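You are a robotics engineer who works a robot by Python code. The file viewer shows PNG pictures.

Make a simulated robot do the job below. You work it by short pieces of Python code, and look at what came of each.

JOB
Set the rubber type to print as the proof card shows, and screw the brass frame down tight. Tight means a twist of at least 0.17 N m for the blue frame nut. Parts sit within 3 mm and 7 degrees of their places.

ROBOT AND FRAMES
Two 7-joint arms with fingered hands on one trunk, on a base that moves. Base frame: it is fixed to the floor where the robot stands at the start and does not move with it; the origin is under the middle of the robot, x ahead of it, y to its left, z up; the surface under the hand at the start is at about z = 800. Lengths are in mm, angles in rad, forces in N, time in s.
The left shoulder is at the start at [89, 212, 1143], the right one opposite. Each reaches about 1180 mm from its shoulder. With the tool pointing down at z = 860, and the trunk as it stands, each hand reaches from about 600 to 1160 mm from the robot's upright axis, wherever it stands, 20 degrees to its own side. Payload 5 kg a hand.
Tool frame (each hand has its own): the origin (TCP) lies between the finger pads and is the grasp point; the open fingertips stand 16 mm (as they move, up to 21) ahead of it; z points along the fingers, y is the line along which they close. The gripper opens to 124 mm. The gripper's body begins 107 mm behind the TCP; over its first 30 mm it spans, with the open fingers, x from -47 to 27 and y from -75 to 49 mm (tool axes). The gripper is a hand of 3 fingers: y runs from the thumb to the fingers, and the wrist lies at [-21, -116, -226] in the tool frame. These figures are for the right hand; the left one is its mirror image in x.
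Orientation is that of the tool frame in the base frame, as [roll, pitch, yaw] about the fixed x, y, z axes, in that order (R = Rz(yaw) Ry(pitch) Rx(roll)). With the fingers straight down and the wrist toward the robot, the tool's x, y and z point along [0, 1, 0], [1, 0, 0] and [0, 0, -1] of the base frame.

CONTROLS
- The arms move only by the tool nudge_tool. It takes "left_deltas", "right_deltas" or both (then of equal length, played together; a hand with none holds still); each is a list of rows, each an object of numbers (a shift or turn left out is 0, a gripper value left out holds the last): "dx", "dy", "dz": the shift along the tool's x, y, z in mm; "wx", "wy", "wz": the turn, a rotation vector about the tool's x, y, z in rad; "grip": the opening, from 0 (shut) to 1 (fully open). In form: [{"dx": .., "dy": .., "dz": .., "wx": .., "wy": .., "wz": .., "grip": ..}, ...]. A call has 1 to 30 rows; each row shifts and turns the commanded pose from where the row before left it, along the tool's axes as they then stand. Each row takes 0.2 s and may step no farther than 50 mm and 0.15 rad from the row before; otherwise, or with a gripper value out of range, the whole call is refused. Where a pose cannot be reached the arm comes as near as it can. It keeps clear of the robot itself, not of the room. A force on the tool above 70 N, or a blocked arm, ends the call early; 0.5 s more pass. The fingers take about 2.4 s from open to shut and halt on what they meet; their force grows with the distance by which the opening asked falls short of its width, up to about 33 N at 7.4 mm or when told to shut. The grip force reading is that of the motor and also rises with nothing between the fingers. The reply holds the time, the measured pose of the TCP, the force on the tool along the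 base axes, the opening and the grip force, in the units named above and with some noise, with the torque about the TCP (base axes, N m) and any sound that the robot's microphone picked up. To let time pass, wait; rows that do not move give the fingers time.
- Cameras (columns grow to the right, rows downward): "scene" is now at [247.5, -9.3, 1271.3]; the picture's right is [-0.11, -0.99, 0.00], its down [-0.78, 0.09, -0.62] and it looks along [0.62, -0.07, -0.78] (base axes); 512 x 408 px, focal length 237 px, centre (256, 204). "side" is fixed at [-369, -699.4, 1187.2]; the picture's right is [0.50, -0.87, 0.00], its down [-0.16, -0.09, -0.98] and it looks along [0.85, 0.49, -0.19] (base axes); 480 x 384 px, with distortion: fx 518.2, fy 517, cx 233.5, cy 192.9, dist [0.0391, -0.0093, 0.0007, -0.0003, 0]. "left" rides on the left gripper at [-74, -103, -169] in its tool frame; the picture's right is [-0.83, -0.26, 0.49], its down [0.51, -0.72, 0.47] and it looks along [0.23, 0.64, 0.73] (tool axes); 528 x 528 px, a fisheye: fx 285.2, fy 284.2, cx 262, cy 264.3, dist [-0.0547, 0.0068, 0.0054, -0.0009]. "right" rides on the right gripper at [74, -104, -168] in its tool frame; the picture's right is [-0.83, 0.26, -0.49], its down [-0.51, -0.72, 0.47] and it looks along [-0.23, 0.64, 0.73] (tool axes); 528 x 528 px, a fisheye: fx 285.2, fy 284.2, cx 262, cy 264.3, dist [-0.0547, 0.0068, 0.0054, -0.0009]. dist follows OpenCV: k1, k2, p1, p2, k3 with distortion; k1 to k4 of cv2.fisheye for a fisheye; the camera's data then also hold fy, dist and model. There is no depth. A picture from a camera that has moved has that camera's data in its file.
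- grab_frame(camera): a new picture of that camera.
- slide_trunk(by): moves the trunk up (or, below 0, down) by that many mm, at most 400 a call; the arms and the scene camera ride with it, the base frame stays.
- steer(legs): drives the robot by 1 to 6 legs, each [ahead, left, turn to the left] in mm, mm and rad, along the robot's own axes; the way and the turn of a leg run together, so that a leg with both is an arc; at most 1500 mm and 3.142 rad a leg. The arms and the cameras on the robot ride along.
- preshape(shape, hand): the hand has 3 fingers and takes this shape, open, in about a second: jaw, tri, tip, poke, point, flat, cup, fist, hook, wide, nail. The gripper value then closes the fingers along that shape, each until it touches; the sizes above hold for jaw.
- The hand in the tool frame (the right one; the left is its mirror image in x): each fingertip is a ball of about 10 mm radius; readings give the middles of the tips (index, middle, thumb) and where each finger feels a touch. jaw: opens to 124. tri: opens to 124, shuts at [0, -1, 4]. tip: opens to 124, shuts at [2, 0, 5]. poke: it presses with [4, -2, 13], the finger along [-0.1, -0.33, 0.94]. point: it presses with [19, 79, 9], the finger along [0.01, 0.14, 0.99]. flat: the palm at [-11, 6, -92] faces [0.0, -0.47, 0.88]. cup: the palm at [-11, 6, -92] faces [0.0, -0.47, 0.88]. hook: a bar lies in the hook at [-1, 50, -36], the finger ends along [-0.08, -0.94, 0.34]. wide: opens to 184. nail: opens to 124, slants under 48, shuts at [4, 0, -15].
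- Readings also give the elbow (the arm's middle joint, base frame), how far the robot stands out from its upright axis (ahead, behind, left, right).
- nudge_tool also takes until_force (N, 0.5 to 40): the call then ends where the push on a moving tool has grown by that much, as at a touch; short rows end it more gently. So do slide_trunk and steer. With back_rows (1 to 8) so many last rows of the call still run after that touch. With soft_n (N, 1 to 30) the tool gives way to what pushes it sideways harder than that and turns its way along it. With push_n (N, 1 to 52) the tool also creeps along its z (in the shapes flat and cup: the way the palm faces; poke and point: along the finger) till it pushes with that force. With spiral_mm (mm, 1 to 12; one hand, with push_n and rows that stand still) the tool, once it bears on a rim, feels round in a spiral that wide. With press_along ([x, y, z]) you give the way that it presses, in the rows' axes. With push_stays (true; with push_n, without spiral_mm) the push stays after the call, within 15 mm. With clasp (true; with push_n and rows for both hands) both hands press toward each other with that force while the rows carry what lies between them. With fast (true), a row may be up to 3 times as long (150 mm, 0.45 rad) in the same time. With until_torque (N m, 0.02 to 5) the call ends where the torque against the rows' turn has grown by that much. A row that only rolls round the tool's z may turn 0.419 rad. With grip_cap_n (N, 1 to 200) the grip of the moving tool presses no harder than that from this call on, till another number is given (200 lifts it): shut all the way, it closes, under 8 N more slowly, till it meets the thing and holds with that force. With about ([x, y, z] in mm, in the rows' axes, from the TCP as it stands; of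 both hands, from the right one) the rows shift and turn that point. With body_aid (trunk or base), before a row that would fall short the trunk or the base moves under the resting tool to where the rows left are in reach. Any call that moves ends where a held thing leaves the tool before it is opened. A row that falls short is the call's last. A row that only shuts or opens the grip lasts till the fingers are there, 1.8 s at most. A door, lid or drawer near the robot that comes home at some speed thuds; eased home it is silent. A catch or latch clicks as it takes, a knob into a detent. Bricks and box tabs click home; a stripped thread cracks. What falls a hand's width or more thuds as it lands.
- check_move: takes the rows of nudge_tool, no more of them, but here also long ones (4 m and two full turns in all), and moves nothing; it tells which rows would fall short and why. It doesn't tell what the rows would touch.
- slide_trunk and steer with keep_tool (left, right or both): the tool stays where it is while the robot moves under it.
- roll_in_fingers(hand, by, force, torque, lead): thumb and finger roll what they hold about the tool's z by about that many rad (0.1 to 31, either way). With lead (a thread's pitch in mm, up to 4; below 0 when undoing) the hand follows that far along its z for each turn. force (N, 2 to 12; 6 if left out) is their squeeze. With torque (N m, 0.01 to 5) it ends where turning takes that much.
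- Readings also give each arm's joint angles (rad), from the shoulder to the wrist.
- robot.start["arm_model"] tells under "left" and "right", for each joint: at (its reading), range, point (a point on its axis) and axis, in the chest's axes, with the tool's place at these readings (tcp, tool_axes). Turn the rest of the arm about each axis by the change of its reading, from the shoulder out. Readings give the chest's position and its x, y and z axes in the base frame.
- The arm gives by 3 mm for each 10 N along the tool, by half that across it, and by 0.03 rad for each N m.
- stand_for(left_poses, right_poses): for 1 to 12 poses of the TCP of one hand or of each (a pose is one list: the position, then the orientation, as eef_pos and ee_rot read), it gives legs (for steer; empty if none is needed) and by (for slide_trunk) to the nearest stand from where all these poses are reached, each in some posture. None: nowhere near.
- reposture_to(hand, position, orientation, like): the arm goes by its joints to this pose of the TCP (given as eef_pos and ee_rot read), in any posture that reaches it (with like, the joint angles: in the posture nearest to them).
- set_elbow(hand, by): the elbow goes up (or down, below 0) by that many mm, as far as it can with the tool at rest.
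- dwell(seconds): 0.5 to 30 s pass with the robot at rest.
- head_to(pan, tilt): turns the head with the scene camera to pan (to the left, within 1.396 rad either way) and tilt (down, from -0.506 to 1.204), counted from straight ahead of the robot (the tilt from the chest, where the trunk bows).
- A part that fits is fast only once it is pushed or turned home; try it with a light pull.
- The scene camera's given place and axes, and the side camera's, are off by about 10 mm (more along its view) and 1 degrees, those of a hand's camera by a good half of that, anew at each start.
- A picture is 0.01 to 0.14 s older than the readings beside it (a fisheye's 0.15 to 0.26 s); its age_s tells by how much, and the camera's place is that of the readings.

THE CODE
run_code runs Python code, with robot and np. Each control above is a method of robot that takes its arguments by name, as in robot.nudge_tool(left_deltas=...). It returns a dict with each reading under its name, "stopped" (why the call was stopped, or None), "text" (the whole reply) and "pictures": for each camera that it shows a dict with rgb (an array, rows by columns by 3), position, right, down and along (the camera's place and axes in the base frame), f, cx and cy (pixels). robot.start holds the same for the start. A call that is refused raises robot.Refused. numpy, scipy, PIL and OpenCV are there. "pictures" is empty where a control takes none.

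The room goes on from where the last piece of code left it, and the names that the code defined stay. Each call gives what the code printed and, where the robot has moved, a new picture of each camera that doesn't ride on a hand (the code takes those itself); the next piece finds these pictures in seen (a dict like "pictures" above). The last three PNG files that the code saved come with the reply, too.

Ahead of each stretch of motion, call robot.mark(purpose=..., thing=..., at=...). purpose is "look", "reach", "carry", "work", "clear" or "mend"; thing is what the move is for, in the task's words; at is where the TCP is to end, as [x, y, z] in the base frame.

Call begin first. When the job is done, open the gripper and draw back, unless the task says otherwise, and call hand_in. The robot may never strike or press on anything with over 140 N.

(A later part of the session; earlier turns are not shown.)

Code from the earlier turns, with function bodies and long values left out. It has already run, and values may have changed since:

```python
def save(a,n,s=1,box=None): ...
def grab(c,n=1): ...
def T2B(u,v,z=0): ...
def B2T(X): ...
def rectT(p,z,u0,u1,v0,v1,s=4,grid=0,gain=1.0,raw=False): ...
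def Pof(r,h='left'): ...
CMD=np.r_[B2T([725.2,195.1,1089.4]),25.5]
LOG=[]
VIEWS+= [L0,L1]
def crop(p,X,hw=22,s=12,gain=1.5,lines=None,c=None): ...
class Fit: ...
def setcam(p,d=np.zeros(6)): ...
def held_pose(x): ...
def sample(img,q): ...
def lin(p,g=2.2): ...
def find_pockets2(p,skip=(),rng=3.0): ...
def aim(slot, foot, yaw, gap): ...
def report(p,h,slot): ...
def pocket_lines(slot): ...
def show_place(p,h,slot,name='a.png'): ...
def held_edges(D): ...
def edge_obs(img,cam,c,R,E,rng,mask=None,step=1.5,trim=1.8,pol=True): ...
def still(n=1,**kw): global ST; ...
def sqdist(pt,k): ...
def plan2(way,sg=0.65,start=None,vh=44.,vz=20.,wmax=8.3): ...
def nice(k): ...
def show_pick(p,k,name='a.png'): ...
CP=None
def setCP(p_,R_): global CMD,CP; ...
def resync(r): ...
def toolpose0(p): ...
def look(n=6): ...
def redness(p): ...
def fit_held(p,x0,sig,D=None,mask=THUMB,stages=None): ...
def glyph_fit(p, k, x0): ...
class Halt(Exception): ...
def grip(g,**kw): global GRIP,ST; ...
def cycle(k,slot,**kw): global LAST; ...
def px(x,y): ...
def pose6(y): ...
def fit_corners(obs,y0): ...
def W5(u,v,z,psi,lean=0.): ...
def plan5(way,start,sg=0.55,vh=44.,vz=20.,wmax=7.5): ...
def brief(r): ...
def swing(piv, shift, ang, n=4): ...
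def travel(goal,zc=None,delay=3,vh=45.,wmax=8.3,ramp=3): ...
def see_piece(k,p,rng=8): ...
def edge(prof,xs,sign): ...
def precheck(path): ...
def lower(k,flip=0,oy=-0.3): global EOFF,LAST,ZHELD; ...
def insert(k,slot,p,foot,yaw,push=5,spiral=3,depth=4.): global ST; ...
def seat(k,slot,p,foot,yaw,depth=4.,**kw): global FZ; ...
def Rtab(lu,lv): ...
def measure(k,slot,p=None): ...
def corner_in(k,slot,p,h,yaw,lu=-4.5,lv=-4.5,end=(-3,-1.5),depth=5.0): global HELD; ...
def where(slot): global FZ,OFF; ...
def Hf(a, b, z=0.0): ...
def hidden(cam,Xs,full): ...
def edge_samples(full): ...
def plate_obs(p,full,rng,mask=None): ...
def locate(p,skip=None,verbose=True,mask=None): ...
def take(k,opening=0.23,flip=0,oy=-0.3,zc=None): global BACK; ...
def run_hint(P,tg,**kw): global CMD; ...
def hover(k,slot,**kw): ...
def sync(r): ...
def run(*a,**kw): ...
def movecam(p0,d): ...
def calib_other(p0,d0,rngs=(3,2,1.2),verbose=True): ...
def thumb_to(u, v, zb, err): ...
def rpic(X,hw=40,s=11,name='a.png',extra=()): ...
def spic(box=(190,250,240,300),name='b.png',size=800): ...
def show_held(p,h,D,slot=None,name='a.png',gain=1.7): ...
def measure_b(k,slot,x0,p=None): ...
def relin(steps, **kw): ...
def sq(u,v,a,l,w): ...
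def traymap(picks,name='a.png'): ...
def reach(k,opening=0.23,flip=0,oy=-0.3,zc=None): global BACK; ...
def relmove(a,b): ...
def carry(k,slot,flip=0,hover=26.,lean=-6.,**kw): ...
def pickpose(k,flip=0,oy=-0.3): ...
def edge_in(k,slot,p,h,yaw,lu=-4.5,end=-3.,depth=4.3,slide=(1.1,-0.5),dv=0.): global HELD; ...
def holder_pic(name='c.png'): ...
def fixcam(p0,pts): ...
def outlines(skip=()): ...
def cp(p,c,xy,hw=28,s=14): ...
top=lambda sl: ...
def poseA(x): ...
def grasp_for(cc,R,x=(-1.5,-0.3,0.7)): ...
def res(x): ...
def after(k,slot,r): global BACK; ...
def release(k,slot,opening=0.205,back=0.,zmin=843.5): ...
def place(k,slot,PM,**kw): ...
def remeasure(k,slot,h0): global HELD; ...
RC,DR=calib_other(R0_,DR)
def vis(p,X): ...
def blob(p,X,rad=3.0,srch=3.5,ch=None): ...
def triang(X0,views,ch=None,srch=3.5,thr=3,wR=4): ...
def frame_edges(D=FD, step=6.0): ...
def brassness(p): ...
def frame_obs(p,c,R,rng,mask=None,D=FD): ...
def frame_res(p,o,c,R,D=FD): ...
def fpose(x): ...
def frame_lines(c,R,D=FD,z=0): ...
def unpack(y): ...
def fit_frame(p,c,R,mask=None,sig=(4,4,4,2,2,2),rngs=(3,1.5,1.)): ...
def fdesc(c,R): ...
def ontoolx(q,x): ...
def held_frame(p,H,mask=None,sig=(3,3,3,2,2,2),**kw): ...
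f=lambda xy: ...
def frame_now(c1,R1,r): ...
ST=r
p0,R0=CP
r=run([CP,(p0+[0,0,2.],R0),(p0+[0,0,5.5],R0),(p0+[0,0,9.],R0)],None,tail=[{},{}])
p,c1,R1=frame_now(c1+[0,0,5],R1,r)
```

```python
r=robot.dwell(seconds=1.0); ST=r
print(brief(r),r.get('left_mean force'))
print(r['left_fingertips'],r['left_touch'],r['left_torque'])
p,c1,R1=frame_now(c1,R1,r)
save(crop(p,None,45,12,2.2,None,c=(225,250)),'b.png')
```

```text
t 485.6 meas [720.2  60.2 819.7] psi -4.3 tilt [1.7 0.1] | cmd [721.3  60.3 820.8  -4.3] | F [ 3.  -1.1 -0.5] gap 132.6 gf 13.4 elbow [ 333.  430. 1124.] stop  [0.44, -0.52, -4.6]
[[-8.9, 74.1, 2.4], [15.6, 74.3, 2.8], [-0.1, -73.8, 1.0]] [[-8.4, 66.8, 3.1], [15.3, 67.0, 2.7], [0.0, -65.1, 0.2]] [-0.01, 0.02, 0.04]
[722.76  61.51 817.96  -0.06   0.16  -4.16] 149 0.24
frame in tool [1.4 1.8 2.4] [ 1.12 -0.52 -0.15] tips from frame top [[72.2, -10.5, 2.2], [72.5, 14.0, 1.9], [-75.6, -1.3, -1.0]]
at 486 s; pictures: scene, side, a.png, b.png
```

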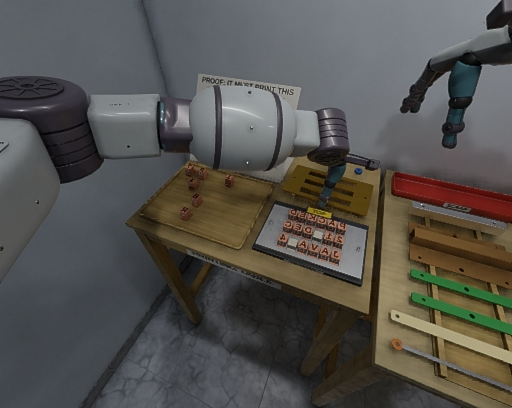

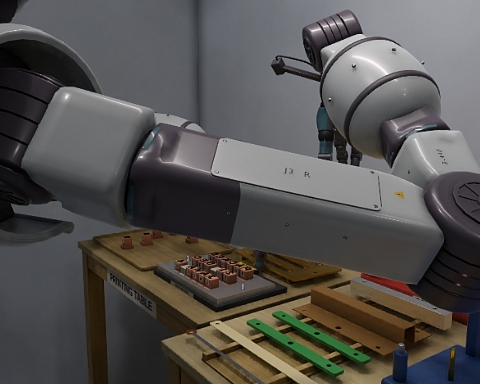

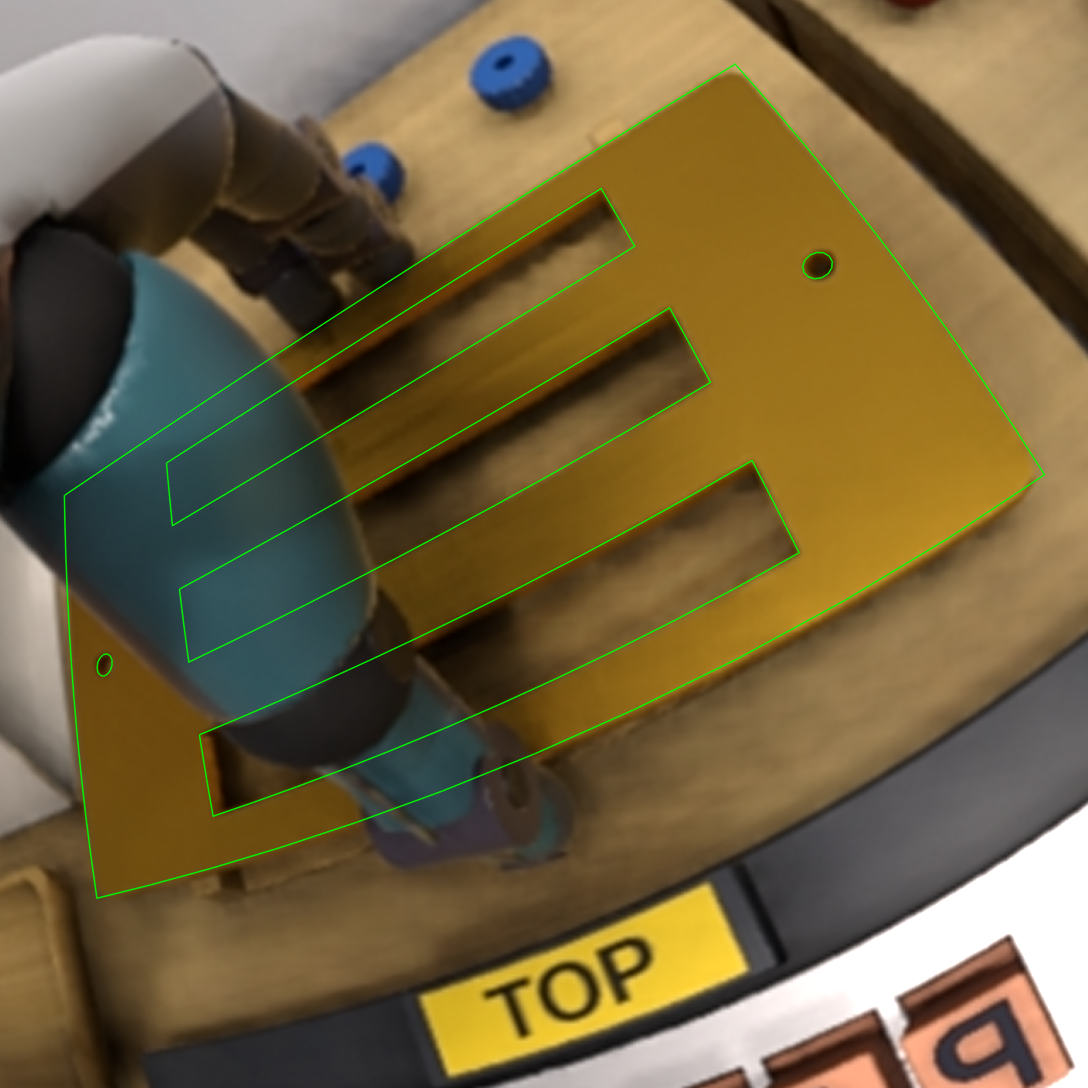

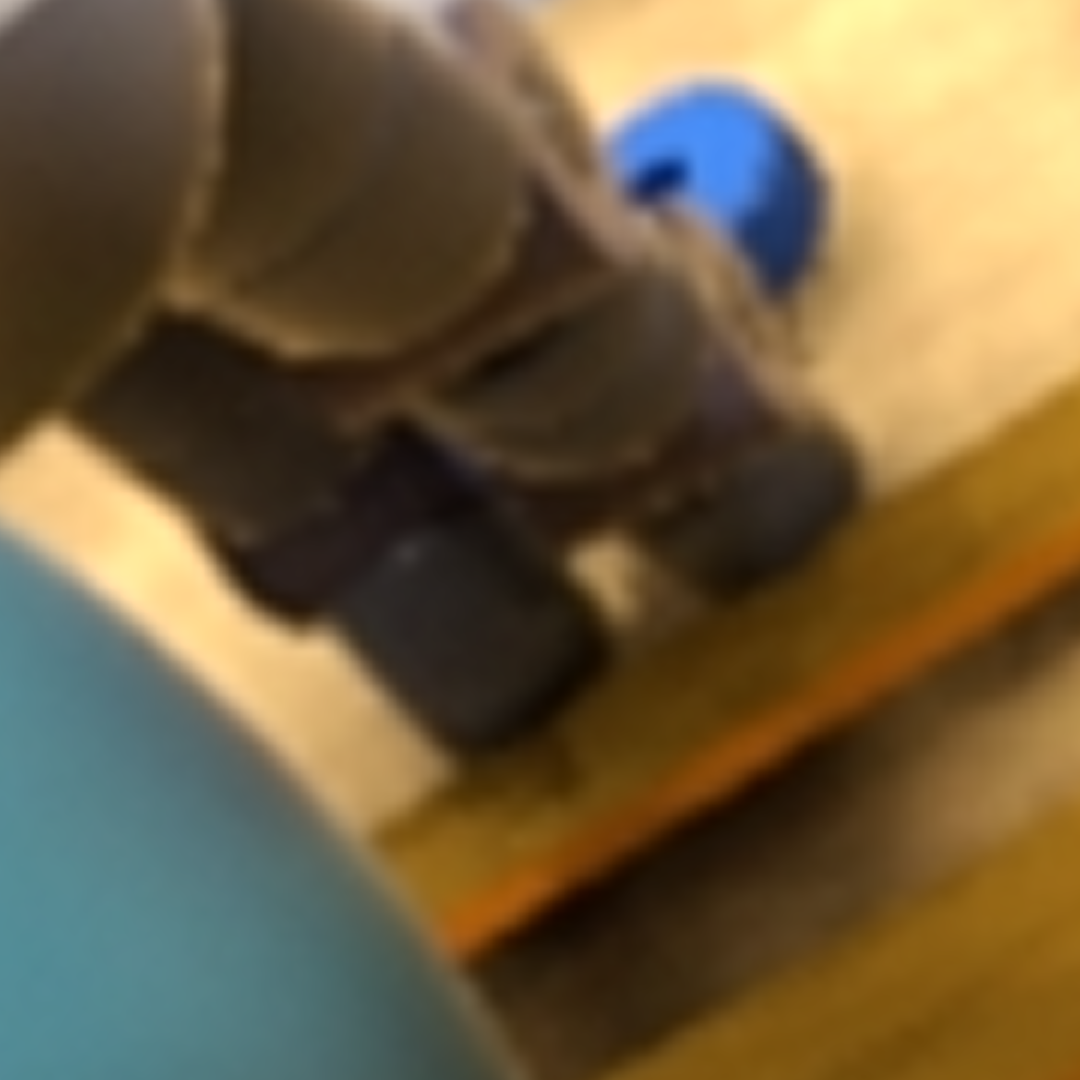

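```python
for cmd,l in LOG[-22:]:
    print(l['t'],B2T(np.array(l['left_eef_pos'])).round(1),'F',B2T(l['left_contact_force']).round(1),l.get('left_mean force'),'gap',l['left_finger_gap'],'gf',l['left_finger_force'],l['left_fingertips'],l.get('left_touch'))
print()
for i,v in enumerate(VIEWS[-16:]):
    s=v['st']; print(len(VIEWS)-16+i,s['t'],B2T(np.array(s['left_eef_pos'])).round(1),'F',B2T(s['left_contact_force']).round(1),s.get('left_mean force'),'gap',s['left_finger_gap'],'gf',s['left_finger_force'],s['left_fingertips'],s.get('left_touch'))
```

```text
438.8 [485.6  31.2 850.8] F [-0.4 -0.4  3.3] None gap 17.4 gf 11.6 [[-3.6, 17.2, 5.6], [12.4, -2.3, -71.0], [-0.7, -18.1, 3.3]] [[-2.8, 10.7, 4.9], None, [-2.0, -10.2, 3.6]]
440.5 [484.7  32.2 848.8] F [-0.5  0.3 -0.1] None gap 17.7 gf 12.2 [[-3.6, 17.2, 5.6], [12.4, -2.3, -71.0], [-0.7, -18.1, 3.3]] [[-3.0, 10.2, 5.0], None, [-1.7, -10.1, 2.3]]
442.1 [483.2  28.9 846.5] F [ 2.5 -0.8 -0.3] None gap 17.7 gf 11.7 [[-3.6, 17.2, 5.6], [12.4, -2.3, -71.0], [-0.7, -18.1, 3.3]] [[-3.2, 9.4, 4.7], None, [-1.9, -9.4, 3.2]]
443.0 [484.2  31.4 842.8] F [ 0.9 -0.9  0.8] None gap 17.7 gf 12.0 [[-3.6, 17.2, 5.6], [12.4, -2.3, -71.0], [-0.7, -18.1, 3.3]] [[-2.2, 10.5, 5.2], None, [-2.5, -9.4, 2.5]]
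444.3 [483.9  31.6 842.6] F [-1.  -0.2  0.6] [0.39, -0.35, 0.34] gap 24.9 gf 0.1 [[-3.0, 22.1, 6.5], [11.8, -4.7, -64.1], [0.6, -22.2, 3.1]] None
447.8 [592.5 359.2 857.6] F [ 0.5 -0.1 -0.2] None gap 24.6 gf 0.2 [[-1.9, 22.9, 6.0], [13.5, -3.8, -56.7], [0.4, -25.4, 3.7]] None
450.5 [595.  356.4 832.5] F [ 0.7 -0.5  0.1] None gap 15.1 gf 12.1 [[-1.5, 15.5, 5.5], [11.5, -5.5, -64.4], [-0.1, -17.8, 3.2]] [[-1.9, 10.5, 4.6], None, [-1.8, -10.0, 3.3]]
454.2 [484.5   6.  873.6] F [-0.4 -0.3 -0.5] None gap 15.2 gf 12.0 [[-1.5, 15.5, 5.5], [11.9, -3.3, -69.6], [-0.1, -17.8, 3.2]] [[-2.3, 9.8, 5.5], None, [-0.6, -9.8, 4.4]]
457.1 [483.    6.7 849.1] F [ 0.6 -0.7  0.7] None gap 15.1 gf 12.4 [[-1.5, 15.5, 5.5], [11.9, -3.3, -69.6], [0.0, -18.5, 2.9]] [[-2.1, 8.7, 5.3], None, [-1.3, -10.9, 2.8]]
458.8 [484.1   6.1 842.6] F [ 0.6 -1.  -0.1] None gap 15.1 gf 12.0 [[-1.5, 15.5, 5.5], [11.9, -3.3, -69.6], [0.0, -18.5, 2.9]] [[-2.4, 10.5, 5.3], None, [-1.0, -10.2, 3.2]]
460.3 [484.1   6.2 842.8] F [-0.4 -0.8 -0.2] [0.18, -0.21, -0.13] gap 27.2 gf 0.0 [[-2.6, 23.0, 5.1], [12.0, -3.9, -60.4], [0.1, -25.1, 4.1]] None
463.3 [731.5  62.2 856. ] F [ 0.3 -0.2  0.6] None gap 27.6 gf 0.1 [[-2.6, 23.0, 5.1], [13.2, -5.0, -57.2], [0.1, -25.1, 4.1]] None
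465.8 [732.3  62.1 832.4] F [ 1.  -0.2  0. ] None gap 147.7 gf 6.3 [[-8.4, 82.8, -1.5], [15.0, 83.0, -0.6], [0.5, -86.4, -6.2]] None
467.3 [735.3  61.1 814.7] F [ 0.6  0.8 -0.8] None gap 140.0 gf 0.0 [[-8.3, 79.2, -0.3], [16.1, 79.6, 0.4], [0.1, -80.7, -2.7]] None
468.8 [734.5  60.3 816.6] F [-2.4  0.3  6. ] None gap 125.6 gf 29.9 [[-8.7, 72.0, 2.6], [16.2, 72.3, 4.7], [-1.1, -74.8, 1.2]] [[-9.0, 64.6, 0.4], [16.3, 65.1, 3.0], [-0.1, -67.7, -1.0]]
470.3 [733.3  59.6 831.9] F [ 2.  -1.   0.3] None gap 44.7 gf 30.2 [[-7.6, 32.8, 5.5], [16.2, 38.4, 3.7], [-0.7, -25.2, 2.4]] [[-7.6, 34.9, 16.5], [20.4, 34.9, 15.1], [5.9, -26.7, 15.4]]
471.3 [733.   58.9 832.8] F [0.1 0.  0.9] None gap 143.7 gf 0.0 [[-7.9, 79.3, -1.5], [16.2, 80.4, -0.2], [-0.7, -83.4, -4.2]] None
474.1 [718.6  60.4 810.6] F [-0.1  0.4  2.4] None gap 142.6 gf 0.1 [[-7.7, 80.1, -1.6], [16.1, 81.0, -0.2], [0.7, -82.2, -3.4]] [None, [16.5, 80.0, 9.8], None]
477.3 [720.4  60.3 816.9] F [ 0.2 -0.1 -7.8] [-0.15, 0.06, -7.09] gap 132.6 gf 21.8 [[-8.2, 74.4, 2.6], [15.1, 73.4, 1.4], [-1.4, -73.9, 1.1]] [[-9.1, 67.1, -0.8], [14.9, 65.7, 2.3], [-1.0, -66.1, -5.3]]
480.7 [718.3  61.5 814.3] F [ 0.5 -0.1 -0.8] None gap 144.1 gf 0.1 [[-8.0, 81.2, -1.9], [16.4, 82.0, -1.2], [0.6, -79.9, -2.0]] None
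482.2 [720.7  60.6 811.7] F [0.7 0.2 2.1] None gap 138.0 gf 0.0 [[-8.5, 77.5, -0.3], [16.3, 79.4, 0.1], [-0.6, -79.2, -0.7]] [None, [14.2, 74.7, 8.7], [0.4, -80.2, 8.4]]
484.6 [721.3  60.8 816.3] F [-0.6 -0.1 -6.1] [0.37, 0.05, -6.52] gap 132.3 gf 13.4 [[-8.6, 74.4, 0.9], [15.6, 74.7, 1.8], [0.4, -72.7, 0.8]] [[-9.3, 67.8, 0.2], [15.9, 67.3, 2.6], [-1.2, -63.5, -5.2]]

156 464.2 [731.7  61.9 855.8] F [0.4 0.5 0.4] None gap 175.0 gf 0.0 [[-8.4, 99.2, -16.8], [14.5, 93.1, -14.5], [0.4, -102.1, -16.9]] None
157 465.8 [732.3  62.1 832.4] F [ 1.  -0.2  0. ] None gap 147.7 gf 6.3 [[-8.4, 82.8, -1.5], [15.0, 83.0, -0.6], [0.5, -86.4, -6.2]] None
158 467.3 [735.3  61.1 814.7] F [ 0.6  0.8 -0.8] None gap 140.0 gf 0.0 [[-8.3, 79.2, -0.3], [16.1, 79.6, 0.4], [0.1, -80.7, -2.7]] None
159 468.8 [734.5  60.3 816.6] F [-2.4  0.3  6. ] None gap 125.6 gf 29.9 [[-8.7, 72.0, 2.6], [16.2, 72.3, 4.7], [-1.1, -74.8, 1.2]] [[-9.0, 64.6, 0.4], [16.3, 65.1, 3.0], [-0.1, -67.7, -1.0]]
160 470.3 [733.3  59.6 831.9] F [ 2.  -1.   0.3] None gap 44.7 gf 30.2 [[-7.6, 32.8, 5.5], [16.2, 38.4, 3.7], [-0.7, -25.2, 2.4]] [[-7.6, 34.9, 16.5], [20.4, 34.9, 15.1], [5.9, -26.7, 15.4]]
161 470.3 [733.3  59.6 831.9] F [ 2.  -1.   0.3] None gap 44.7 gf 30.2 [[-7.6, 32.8, 5.5], [16.2, 38.4, 3.7], [-0.7, -25.2, 2.4]] [[-7.6, 34.9, 16.5], [20.4, 34.9, 15.1], [5.9, -26.7, 15.4]]
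162 471.3 [733.   58.9 832.8] F [0.1 0.  0.9] None gap 143.7 gf 0.0 [[-7.9, 79.3, -1.5], [16.2, 80.4, -0.2], [-0.7, -83.4, -4.2]] None
163 474.1 [718.6  60.4 810.6] F [-0.1  0.4  2.4] None gap 142.6 gf 0.1 [[-7.7, 80.1, -1.6], [16.1, 81.0, -0.2], [0.7, -82.2, -3.4]] [None, [16.5, 80.0, 9.8], None]
164 475.6 [719.   60.7 813.2] F [0.7 0.3 3.9] [0.63, 0.09, 4.74] gap 134.7 gf 22.6 [[-9.0, 74.0, 1.9], [15.6, 74.5, 1.9], [0.3, -74.4, 0.0]] [[-8.4, 65.4, -2.5], [14.0, 73.1, 7.7], [-1.1, -69.2, -1.6]]
165 477.3 [720.4  60.3 816.9] F [ 0.2 -0.1 -7.8] [-0.15, 0.06, -7.09] gap 132.6 gf 21.8 [[-8.2, 74.4, 2.6], [15.1, 73.4, 1.4], [-1.4, -73.9, 1.1]] [[-9.1, 67.1, -0.8], [14.9, 65.7, 2.3], [-1.0, -66.1, -5.3]]
166 478.8 [720.1  59.4 816.8] F [ 0.5  0.  -6.3] [-0.3, 0.08, -6.46] gap 119.8 gf 16.3 [[-7.8, 74.7, 2.3], [15.8, 75.2, 3.1], [-1.5, -72.7, 2.4]] [[-8.3, 68.0, 2.1], [16.3, 67.9, 3.2], [-1.1, -64.1, -2.5]]
167 482.2 [720.7  60.6 811.7] F [0.7 0.2 2.1] None gap 138.0 gf 0.0 [[-8.5, 77.5, -0.3], [16.3, 79.4, 0.1], [-0.6, -79.2, -0.7]] [None, [14.2, 74.7, 8.7], [0.4, -80.2, 8.4]]
168 482.2 [720.7  60.6 811.7] F [0.7 0.2 2.1] None gap 138.0 gf 0.0 [[-8.5, 77.5, -0.3], [16.3, 79.4, 0.1], [-0.6, -79.2, -0.7]] [None, [14.2, 74.7, 8.7], [0.4, -80.2, 8.4]]
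169 483.5 [721.3  60.3 811.8] F [ 0.2 -0.1  3.3] [0.16, 0.15, 3.63] gap 133.0 gf 12.9 [[-8.6, 74.4, 0.9], [15.6, 74.7, 1.8], [-0.2, -73.1, 0.5]] [[-8.9, 66.9, -3.0], [15.7, 72.0, 7.5], [-0.9, -67.8, -2.9]]
170 484.6 [721.3  60.8 816.3] F [-0.6 -0.1 -6.1] [0.37, 0.05, -6.52] gap 132.3 gf 13.4 [[-8.6, 74.4, 0.9], [15.6, 74.7, 1.8], [0.4, -72.7, 0.8]] [[-9.3, 67.8, 0.2], [15.9, 67.3, 2.6], [-1.2, -63.5, -5.2]]
171 485.6 [720.2  60.2 819.7] F [ 3.  -1.1 -0.5] [0.44, -0.52, -4.6] gap 132.6 gf 13.4 [[-8.9, 74.1, 2.4], [15.6, 74.3, 2.8], [-0.1, -73.8, 1.0]] [[-8.4, 66.8, 3.1], [15.3, 67.0, 2.7], [0.0, -65.1, 0.2]]
at 486 s; pictures: none, as the robot has not moved
```

```python
ims=[]
for i in (156,162):
    p=VIEWS[i]; setcam(p); ims.append(rectT(p,804,630,860,-75,200,3,20,1.8))
save(np.hstack(ims),'a.png')
R_=movecam(grab('right',10),DR)
save(np.clip(R_['f32']*1.4,0,255).astype(np.uint8),'b.png',2)
spic((200,225,320,305),'c.png',1100)
```

```text
at 486 s; pictures: a.png, b.png, c.png
```

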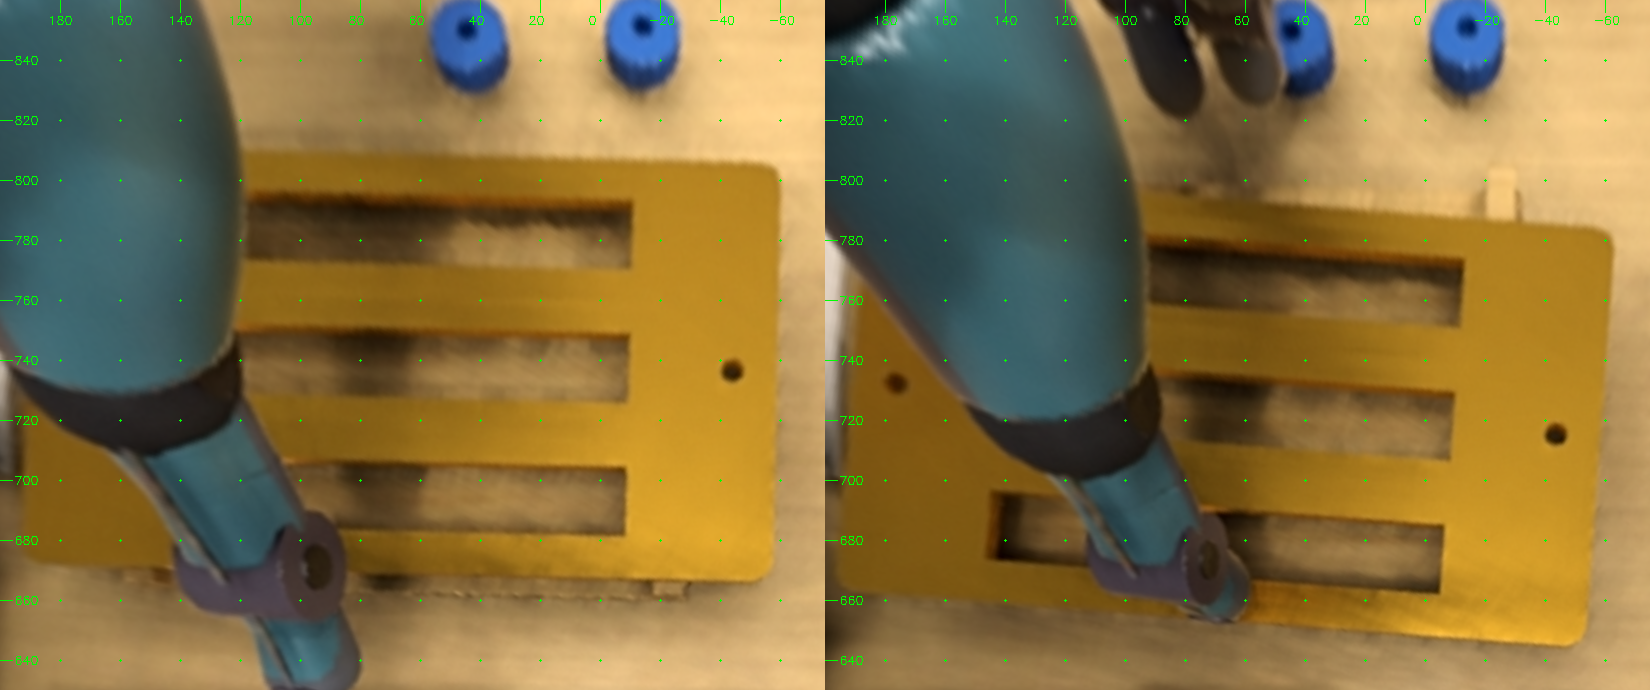

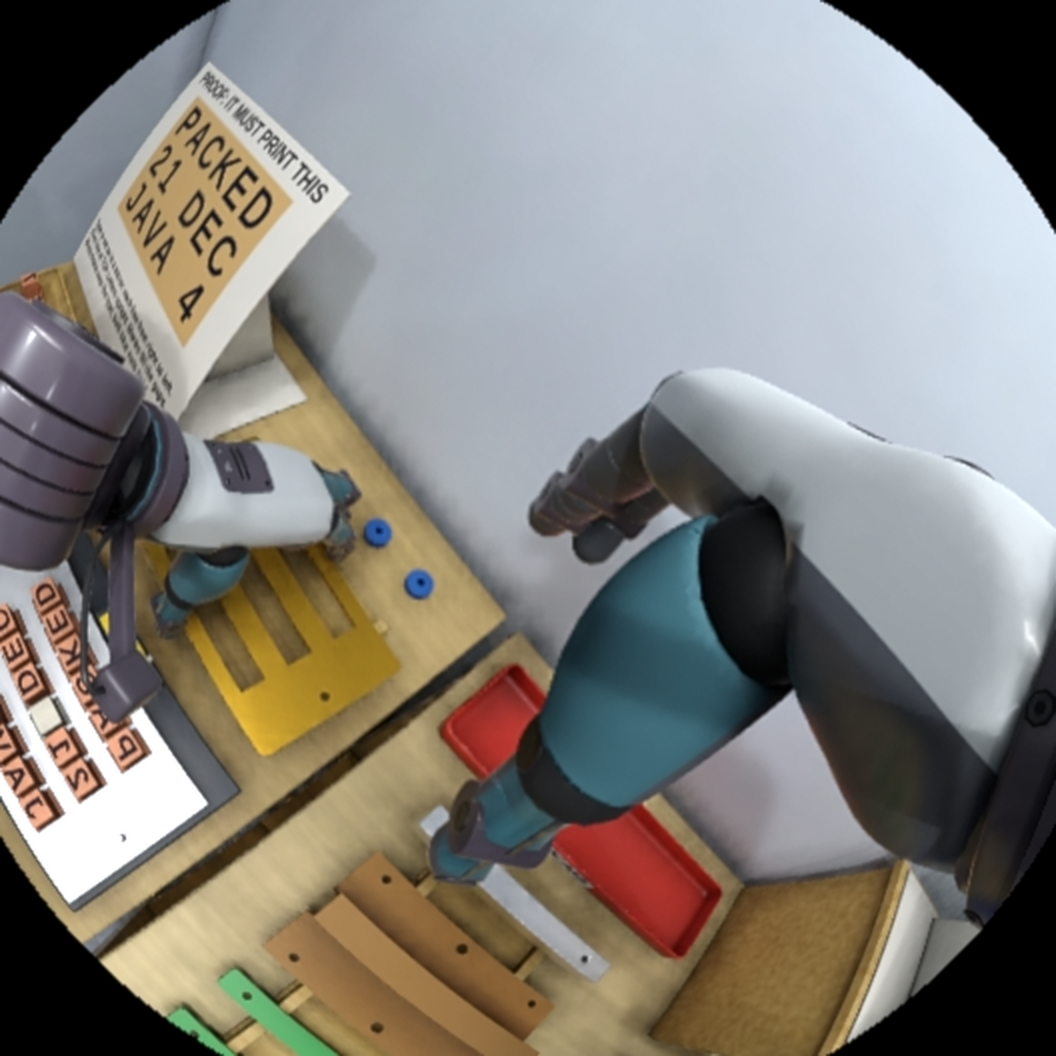

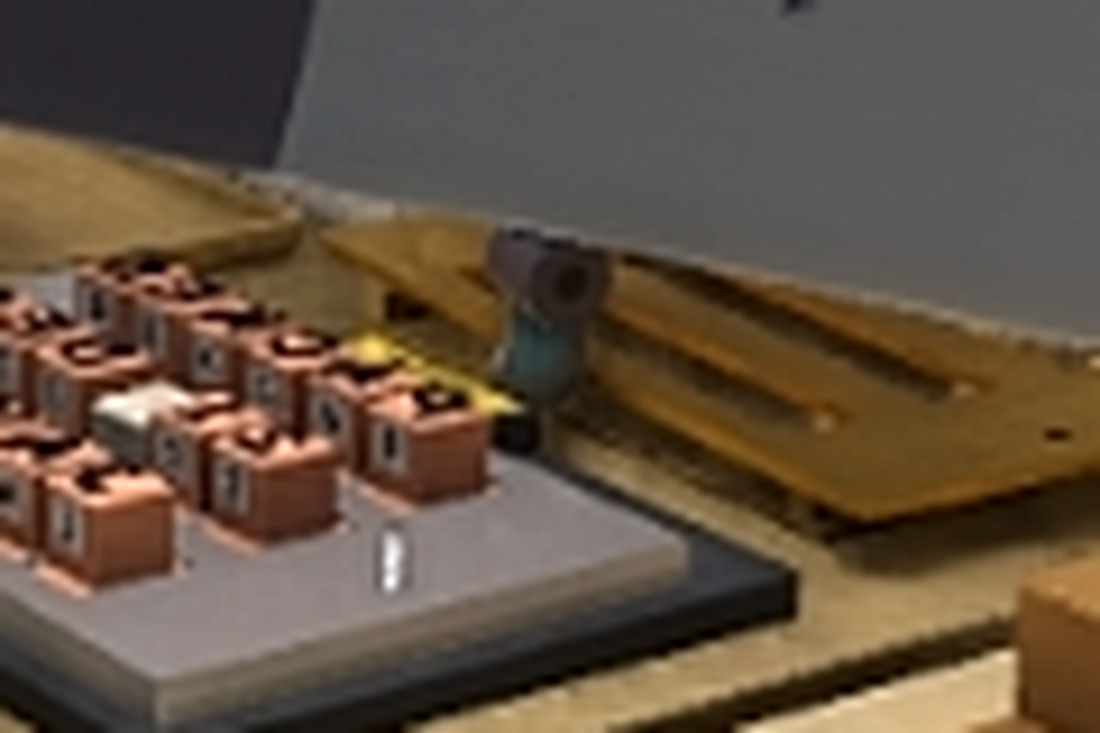

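```python
resync(ST)
fc=fdesc(c1,R1); yaw=np.radians(fc[5]); e_u=np.array([np.cos(yaw),np.sin(yaw)]); e_v=np.array([-np.sin(yaw),np.cos(yaw)])
pt=B2T(p['tool'][0]); print('tool by camera',pt,'meas',B2T(Pof(ST)),'cmd',CMD)
# target of the TCP: frame centre -18.5 along its width; offset in cmd terms
off=CMD[:2]-pt[:2]
tgt=fc[:2]-18.5*e_u-2.2*e_v+off
print(tgt)
u0,v0,z0,ps=CMD
robot.mark(purpose='mend',thing='brass frame',at=T2B(tgt[0],tgt[1],834).tolist())
path=[CP,W5(u0,v0,z0,ps,-1.5),W5(u0,v0,z0+2,ps,-1.5),W5(u0,v0,z0+9,ps,-1.3),W5(u0-1,v0,z0+15,ps,-1.0),W5(u0-5,v0,z0+17,ps,-.8),W5(u0-11,tgt[1],z0+17,ps,-.6),W5(tgt[0]+2,tgt[1],z0+16.5,fc[5],-.5),W5(tgt[0],tgt[1],z0+16,fc[5],-.5)]
r=run(path,{0:0.76,3:0.551},tail=[{}],grip_cap_n=20)
p,c1,R1=frame_now(c1,R1,r)
print(r['left_fingertips'],r.get('left_touch'))
```

```text
tool by camera [734.07483133  59.82733347 832.675     ] meas [720.22933967  60.23444423 819.7       ] cmd [720.22933967  60.23444423 819.7         -4.34598623]
[690.30365688  61.06493253]
t 487.7 meas [690.8  61.9 836.7] psi -4.3 tilt [ 0.7 -0.2] | cmd [690.3  61.1 835.7  -4.2] | F [ 0.9 -0.6  0.8] gap 101.5 gf 0.0 elbow [ 321.  447. 1140.] stop  {}
[723.84  61.04 815.39   0.43  -0.13  -4.05] 139 0.21
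frame in tool [ 2.1 33.  21.2] [-0.13  0.3  -0.24] tips from frame top [[26.7, -9.6, 16.1], [26.8, 13.7, 16.3], [-94.4, -1.8, 16.7]]
[[-7.6, 59.9, 5.4], [15.7, 59.9, 5.0], [-0.3, -61.3, 3.6]] None
at 488 s; pictures: scene, side, a.png
```

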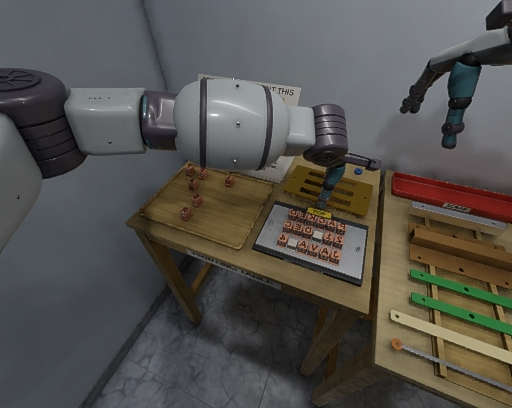

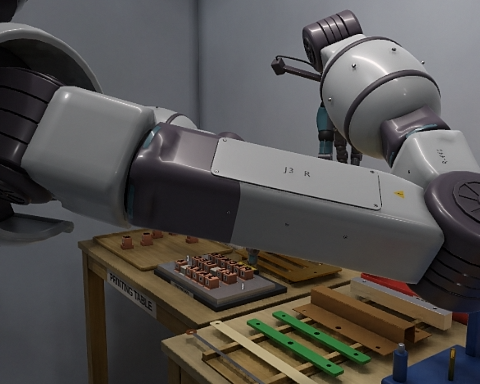

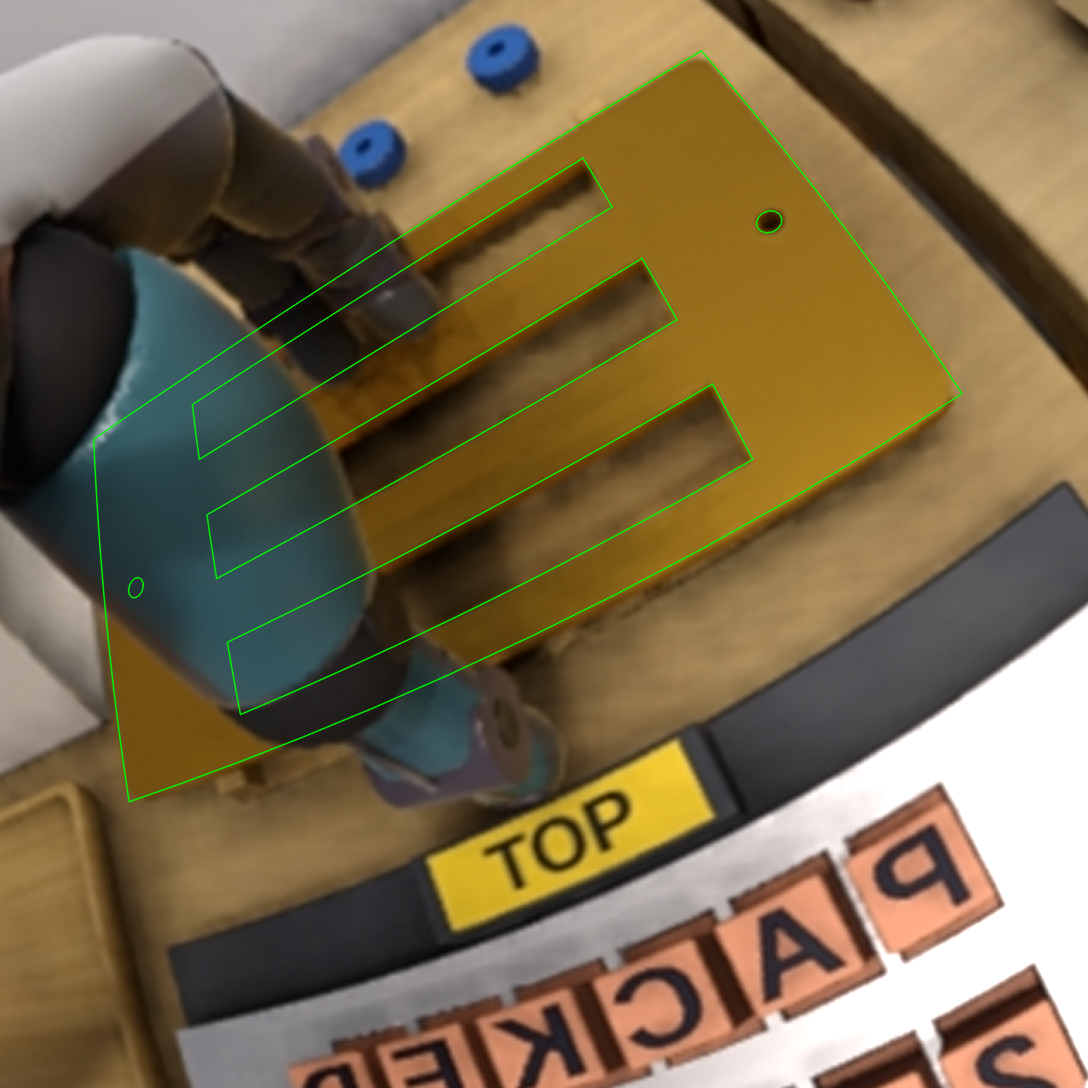

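```python
u0,v0,z0,ps=CMD
d=15.3*e_u+0.0*e_v
robot.mark(purpose='mend',thing='brass frame',at=T2B(u0+d[0],v0+d[1],z0-22).tolist())
path=[CP,W5(u0+d[0]*.35,v0+d[1]*.35,z0-.5,ps,-.5),W5(u0+d[0]*.8,v0+d[1]*.8,z0-2,ps,-.5),W5(u0+d[0],v0+d[1],z0-5,ps,-.5)]+[W5(u0+d[0],v0+d[1],z0-k,ps,-.5) for k in(9,13,17,20,22)]
r=run(path,None,until_force=3)
p,c1,R1=frame_now(c1,R1,r)
print(r['left_fingertips'],r.get('left_touch'))
```

```text
t 489.7 meas [705.5  61.1 822.8] psi -4.5 tilt [0.6 0.2] | cmd [705.6  60.  822.8  -4.3] | F [-1.7  0.1  0.8] gap 100.8 gf 0.0 elbow [ 327.  439. 1132.] stop stopped in row 7 (left hand): the force on the tool changed by as much as w {'left_touch': [None, [16.0, 69.1, 5.4], None]}
[723.68  61.62 814.96   0.27  -0.31  -4.29] 137 0.2
frame in tool [ 2.5 17.9  8. ] [-0.4  -0.23 -0.17] tips from frame top [[41.9, -10.2, 2.8], [41.6, 12.6, 2.6], [-79.2, -2.5, 4.1]]
[[-7.6, 59.9, 5.4], [15.2, 59.5, 5.6], [-0.3, -61.3, 3.6]] [None, [16.0, 69.1, 5.4], None]
at 490 s; pictures: scene, side, a.png
```

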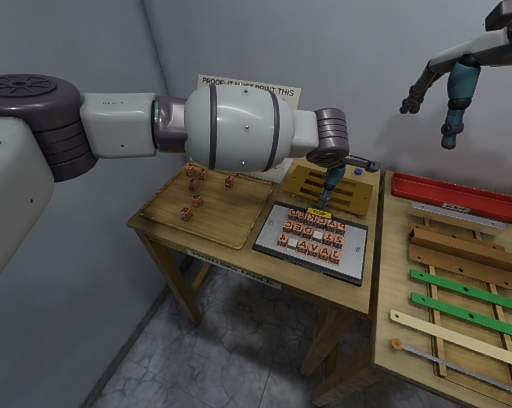

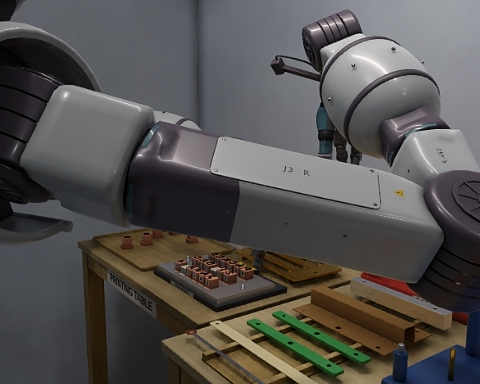

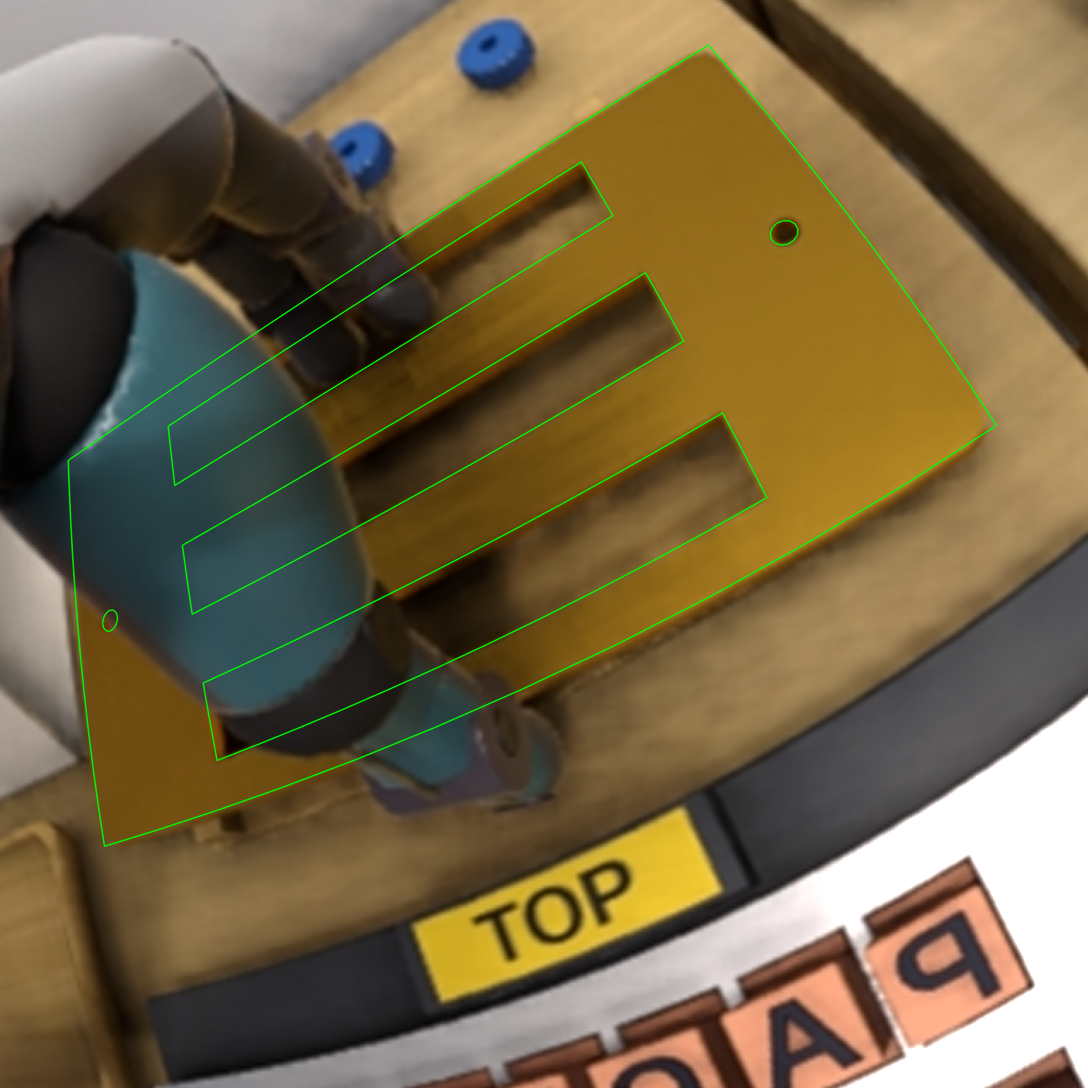

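```python
u0,v0,z0,ps=CMD
d=-2.7*e_u
robot.mark(purpose='mend',thing='brass frame',at=T2B(u0+d[0],v0+d[1],z0-9).tolist())
path=[CP,W5(u0+d[0]*.8,v0+d[1]*.8,z0-.5,ps,-.5)]+[W5(u0+d[0],v0+d[1],z0-k,ps,-.5) for k in(3,5.5,7.5,9)]
r=run(path,None,until_force=4.5)
p,c1,R1=frame_now(c1,R1,r)
print(r['left_fingertips'],r.get('left_touch'))
```

```text
t 491.1 meas [702.2  59.9 820.2] psi -4.5 tilt [0.6 0.1] | cmd [702.9  60.2 820.2  -4.4] | F [-2.7 -0.8  1.3] gap 101.3 gf 0.0 elbow [ 329.  441. 1128.] stop stopped in row 5 (left hand): the force on the tool changed by as much as w {'left_touch': [None, [16.1, 70.4, 2.9], None]}
[723.65  61.43 816.03   0.13  -0.03  -4.21] 135 0.22
frame in tool [ 3.  20.9  4.4] [-0.18 -0.21 -0.24] tips from frame top [[40.5, -11.8, -0.6], [39.2, 12.8, -0.6], [-82.2, -2.9, 0.1]]
[[-8.6, 61.5, 5.3], [16.0, 60.0, 5.3], [-0.3, -61.3, 3.6]] [None, [16.1, 70.4, 2.9], None]
at 491 s; pictures: scene, side, a.png
```

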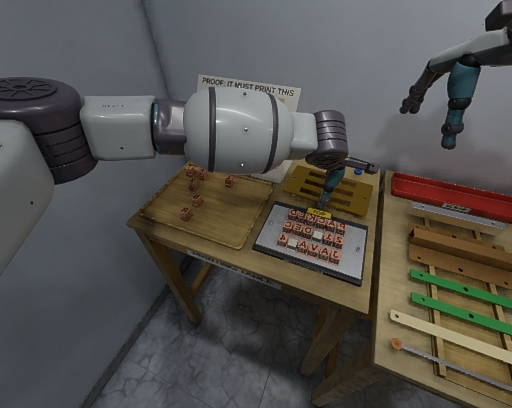

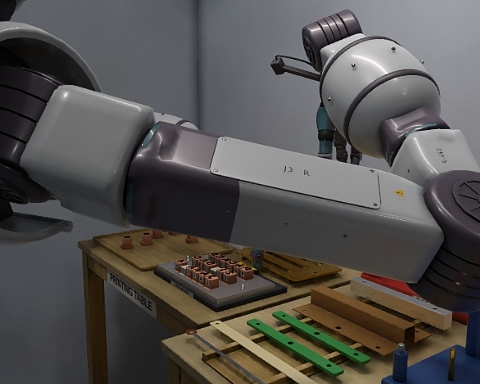

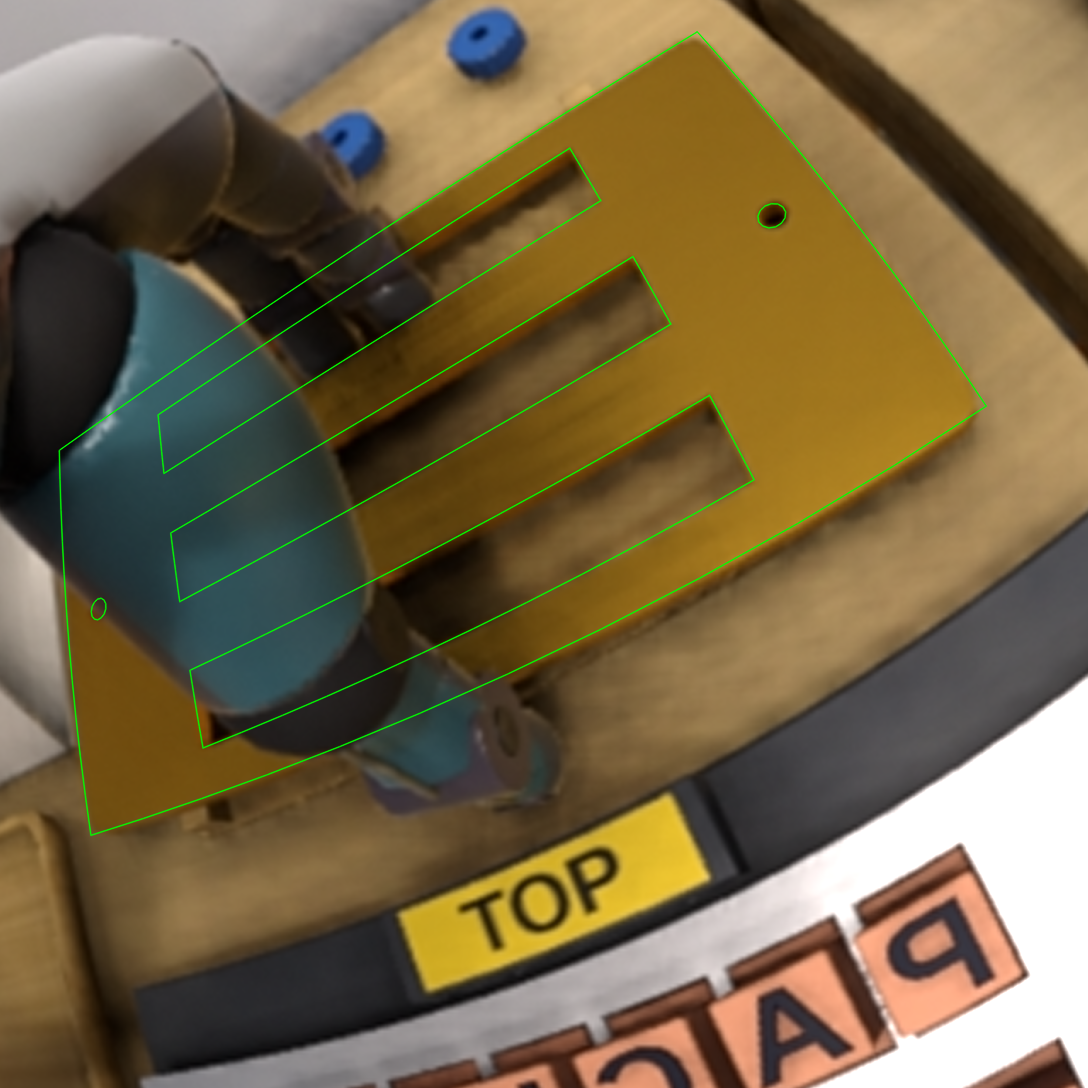

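```python
u0,v0,z0,ps=CMD
d=0.3*e_u
robot.mark(purpose='mend',thing='brass frame',at=T2B(u0+d[0],v0+d[1],z0-5).tolist())
path=[CP,W5(u0+d[0],v0+d[1],z0,ps,-.3)]+[W5(u0+d[0],v0+d[1],z0-k,ps,-.2) for k in(1.5,3,4.2,5.2)]
r=run(path,{0:0.517},until_force=6)
p,c1,R1=frame_now(c1,R1,r)
print(r['left_fingertips'],r.get('left_touch'))
save(crop(p,None,45,12,2.2,None,c=(232,262)),'b.png')
```

```text
t 492.6 meas [703.7  61.6 819.3] psi -4.5 tilt [ 0.4 -0.2] | cmd [703.2  60.1 819.3  -4.4] | F [-0.4  0.2  1.8] gap 95.0 gf 3.4 elbow [ 327.  439. 1125.] stop stopped in row 5 (left hand): the force on the tool changed by as much as w {'left_touch': [[-8.5, 49.4, 4.8], [15.9, 59.4, 3.1], [0.7, -48.5, 3.9]]}
[722.28  61.85 816.1   -0.14   0.24  -4.24] 136 0.22
frame in tool [ 2.5 18.7  3.3] [-0.09 -0.27 -0.19] tips from frame top [[38.6, -11.7, -1.3], [38.5, 13.9, -0.3], [-75.8, -2.3, -1.8]]
[[-9.1, 57.3, 5.0], [16.5, 57.1, 4.0], [-0.1, -57.1, 4.3]] [[-8.5, 49.4, 4.8], [15.9, 59.4, 3.1], [0.7, -48.5, 3.9]]
at 493 s; pictures: scene, side, a.png, b.png
```

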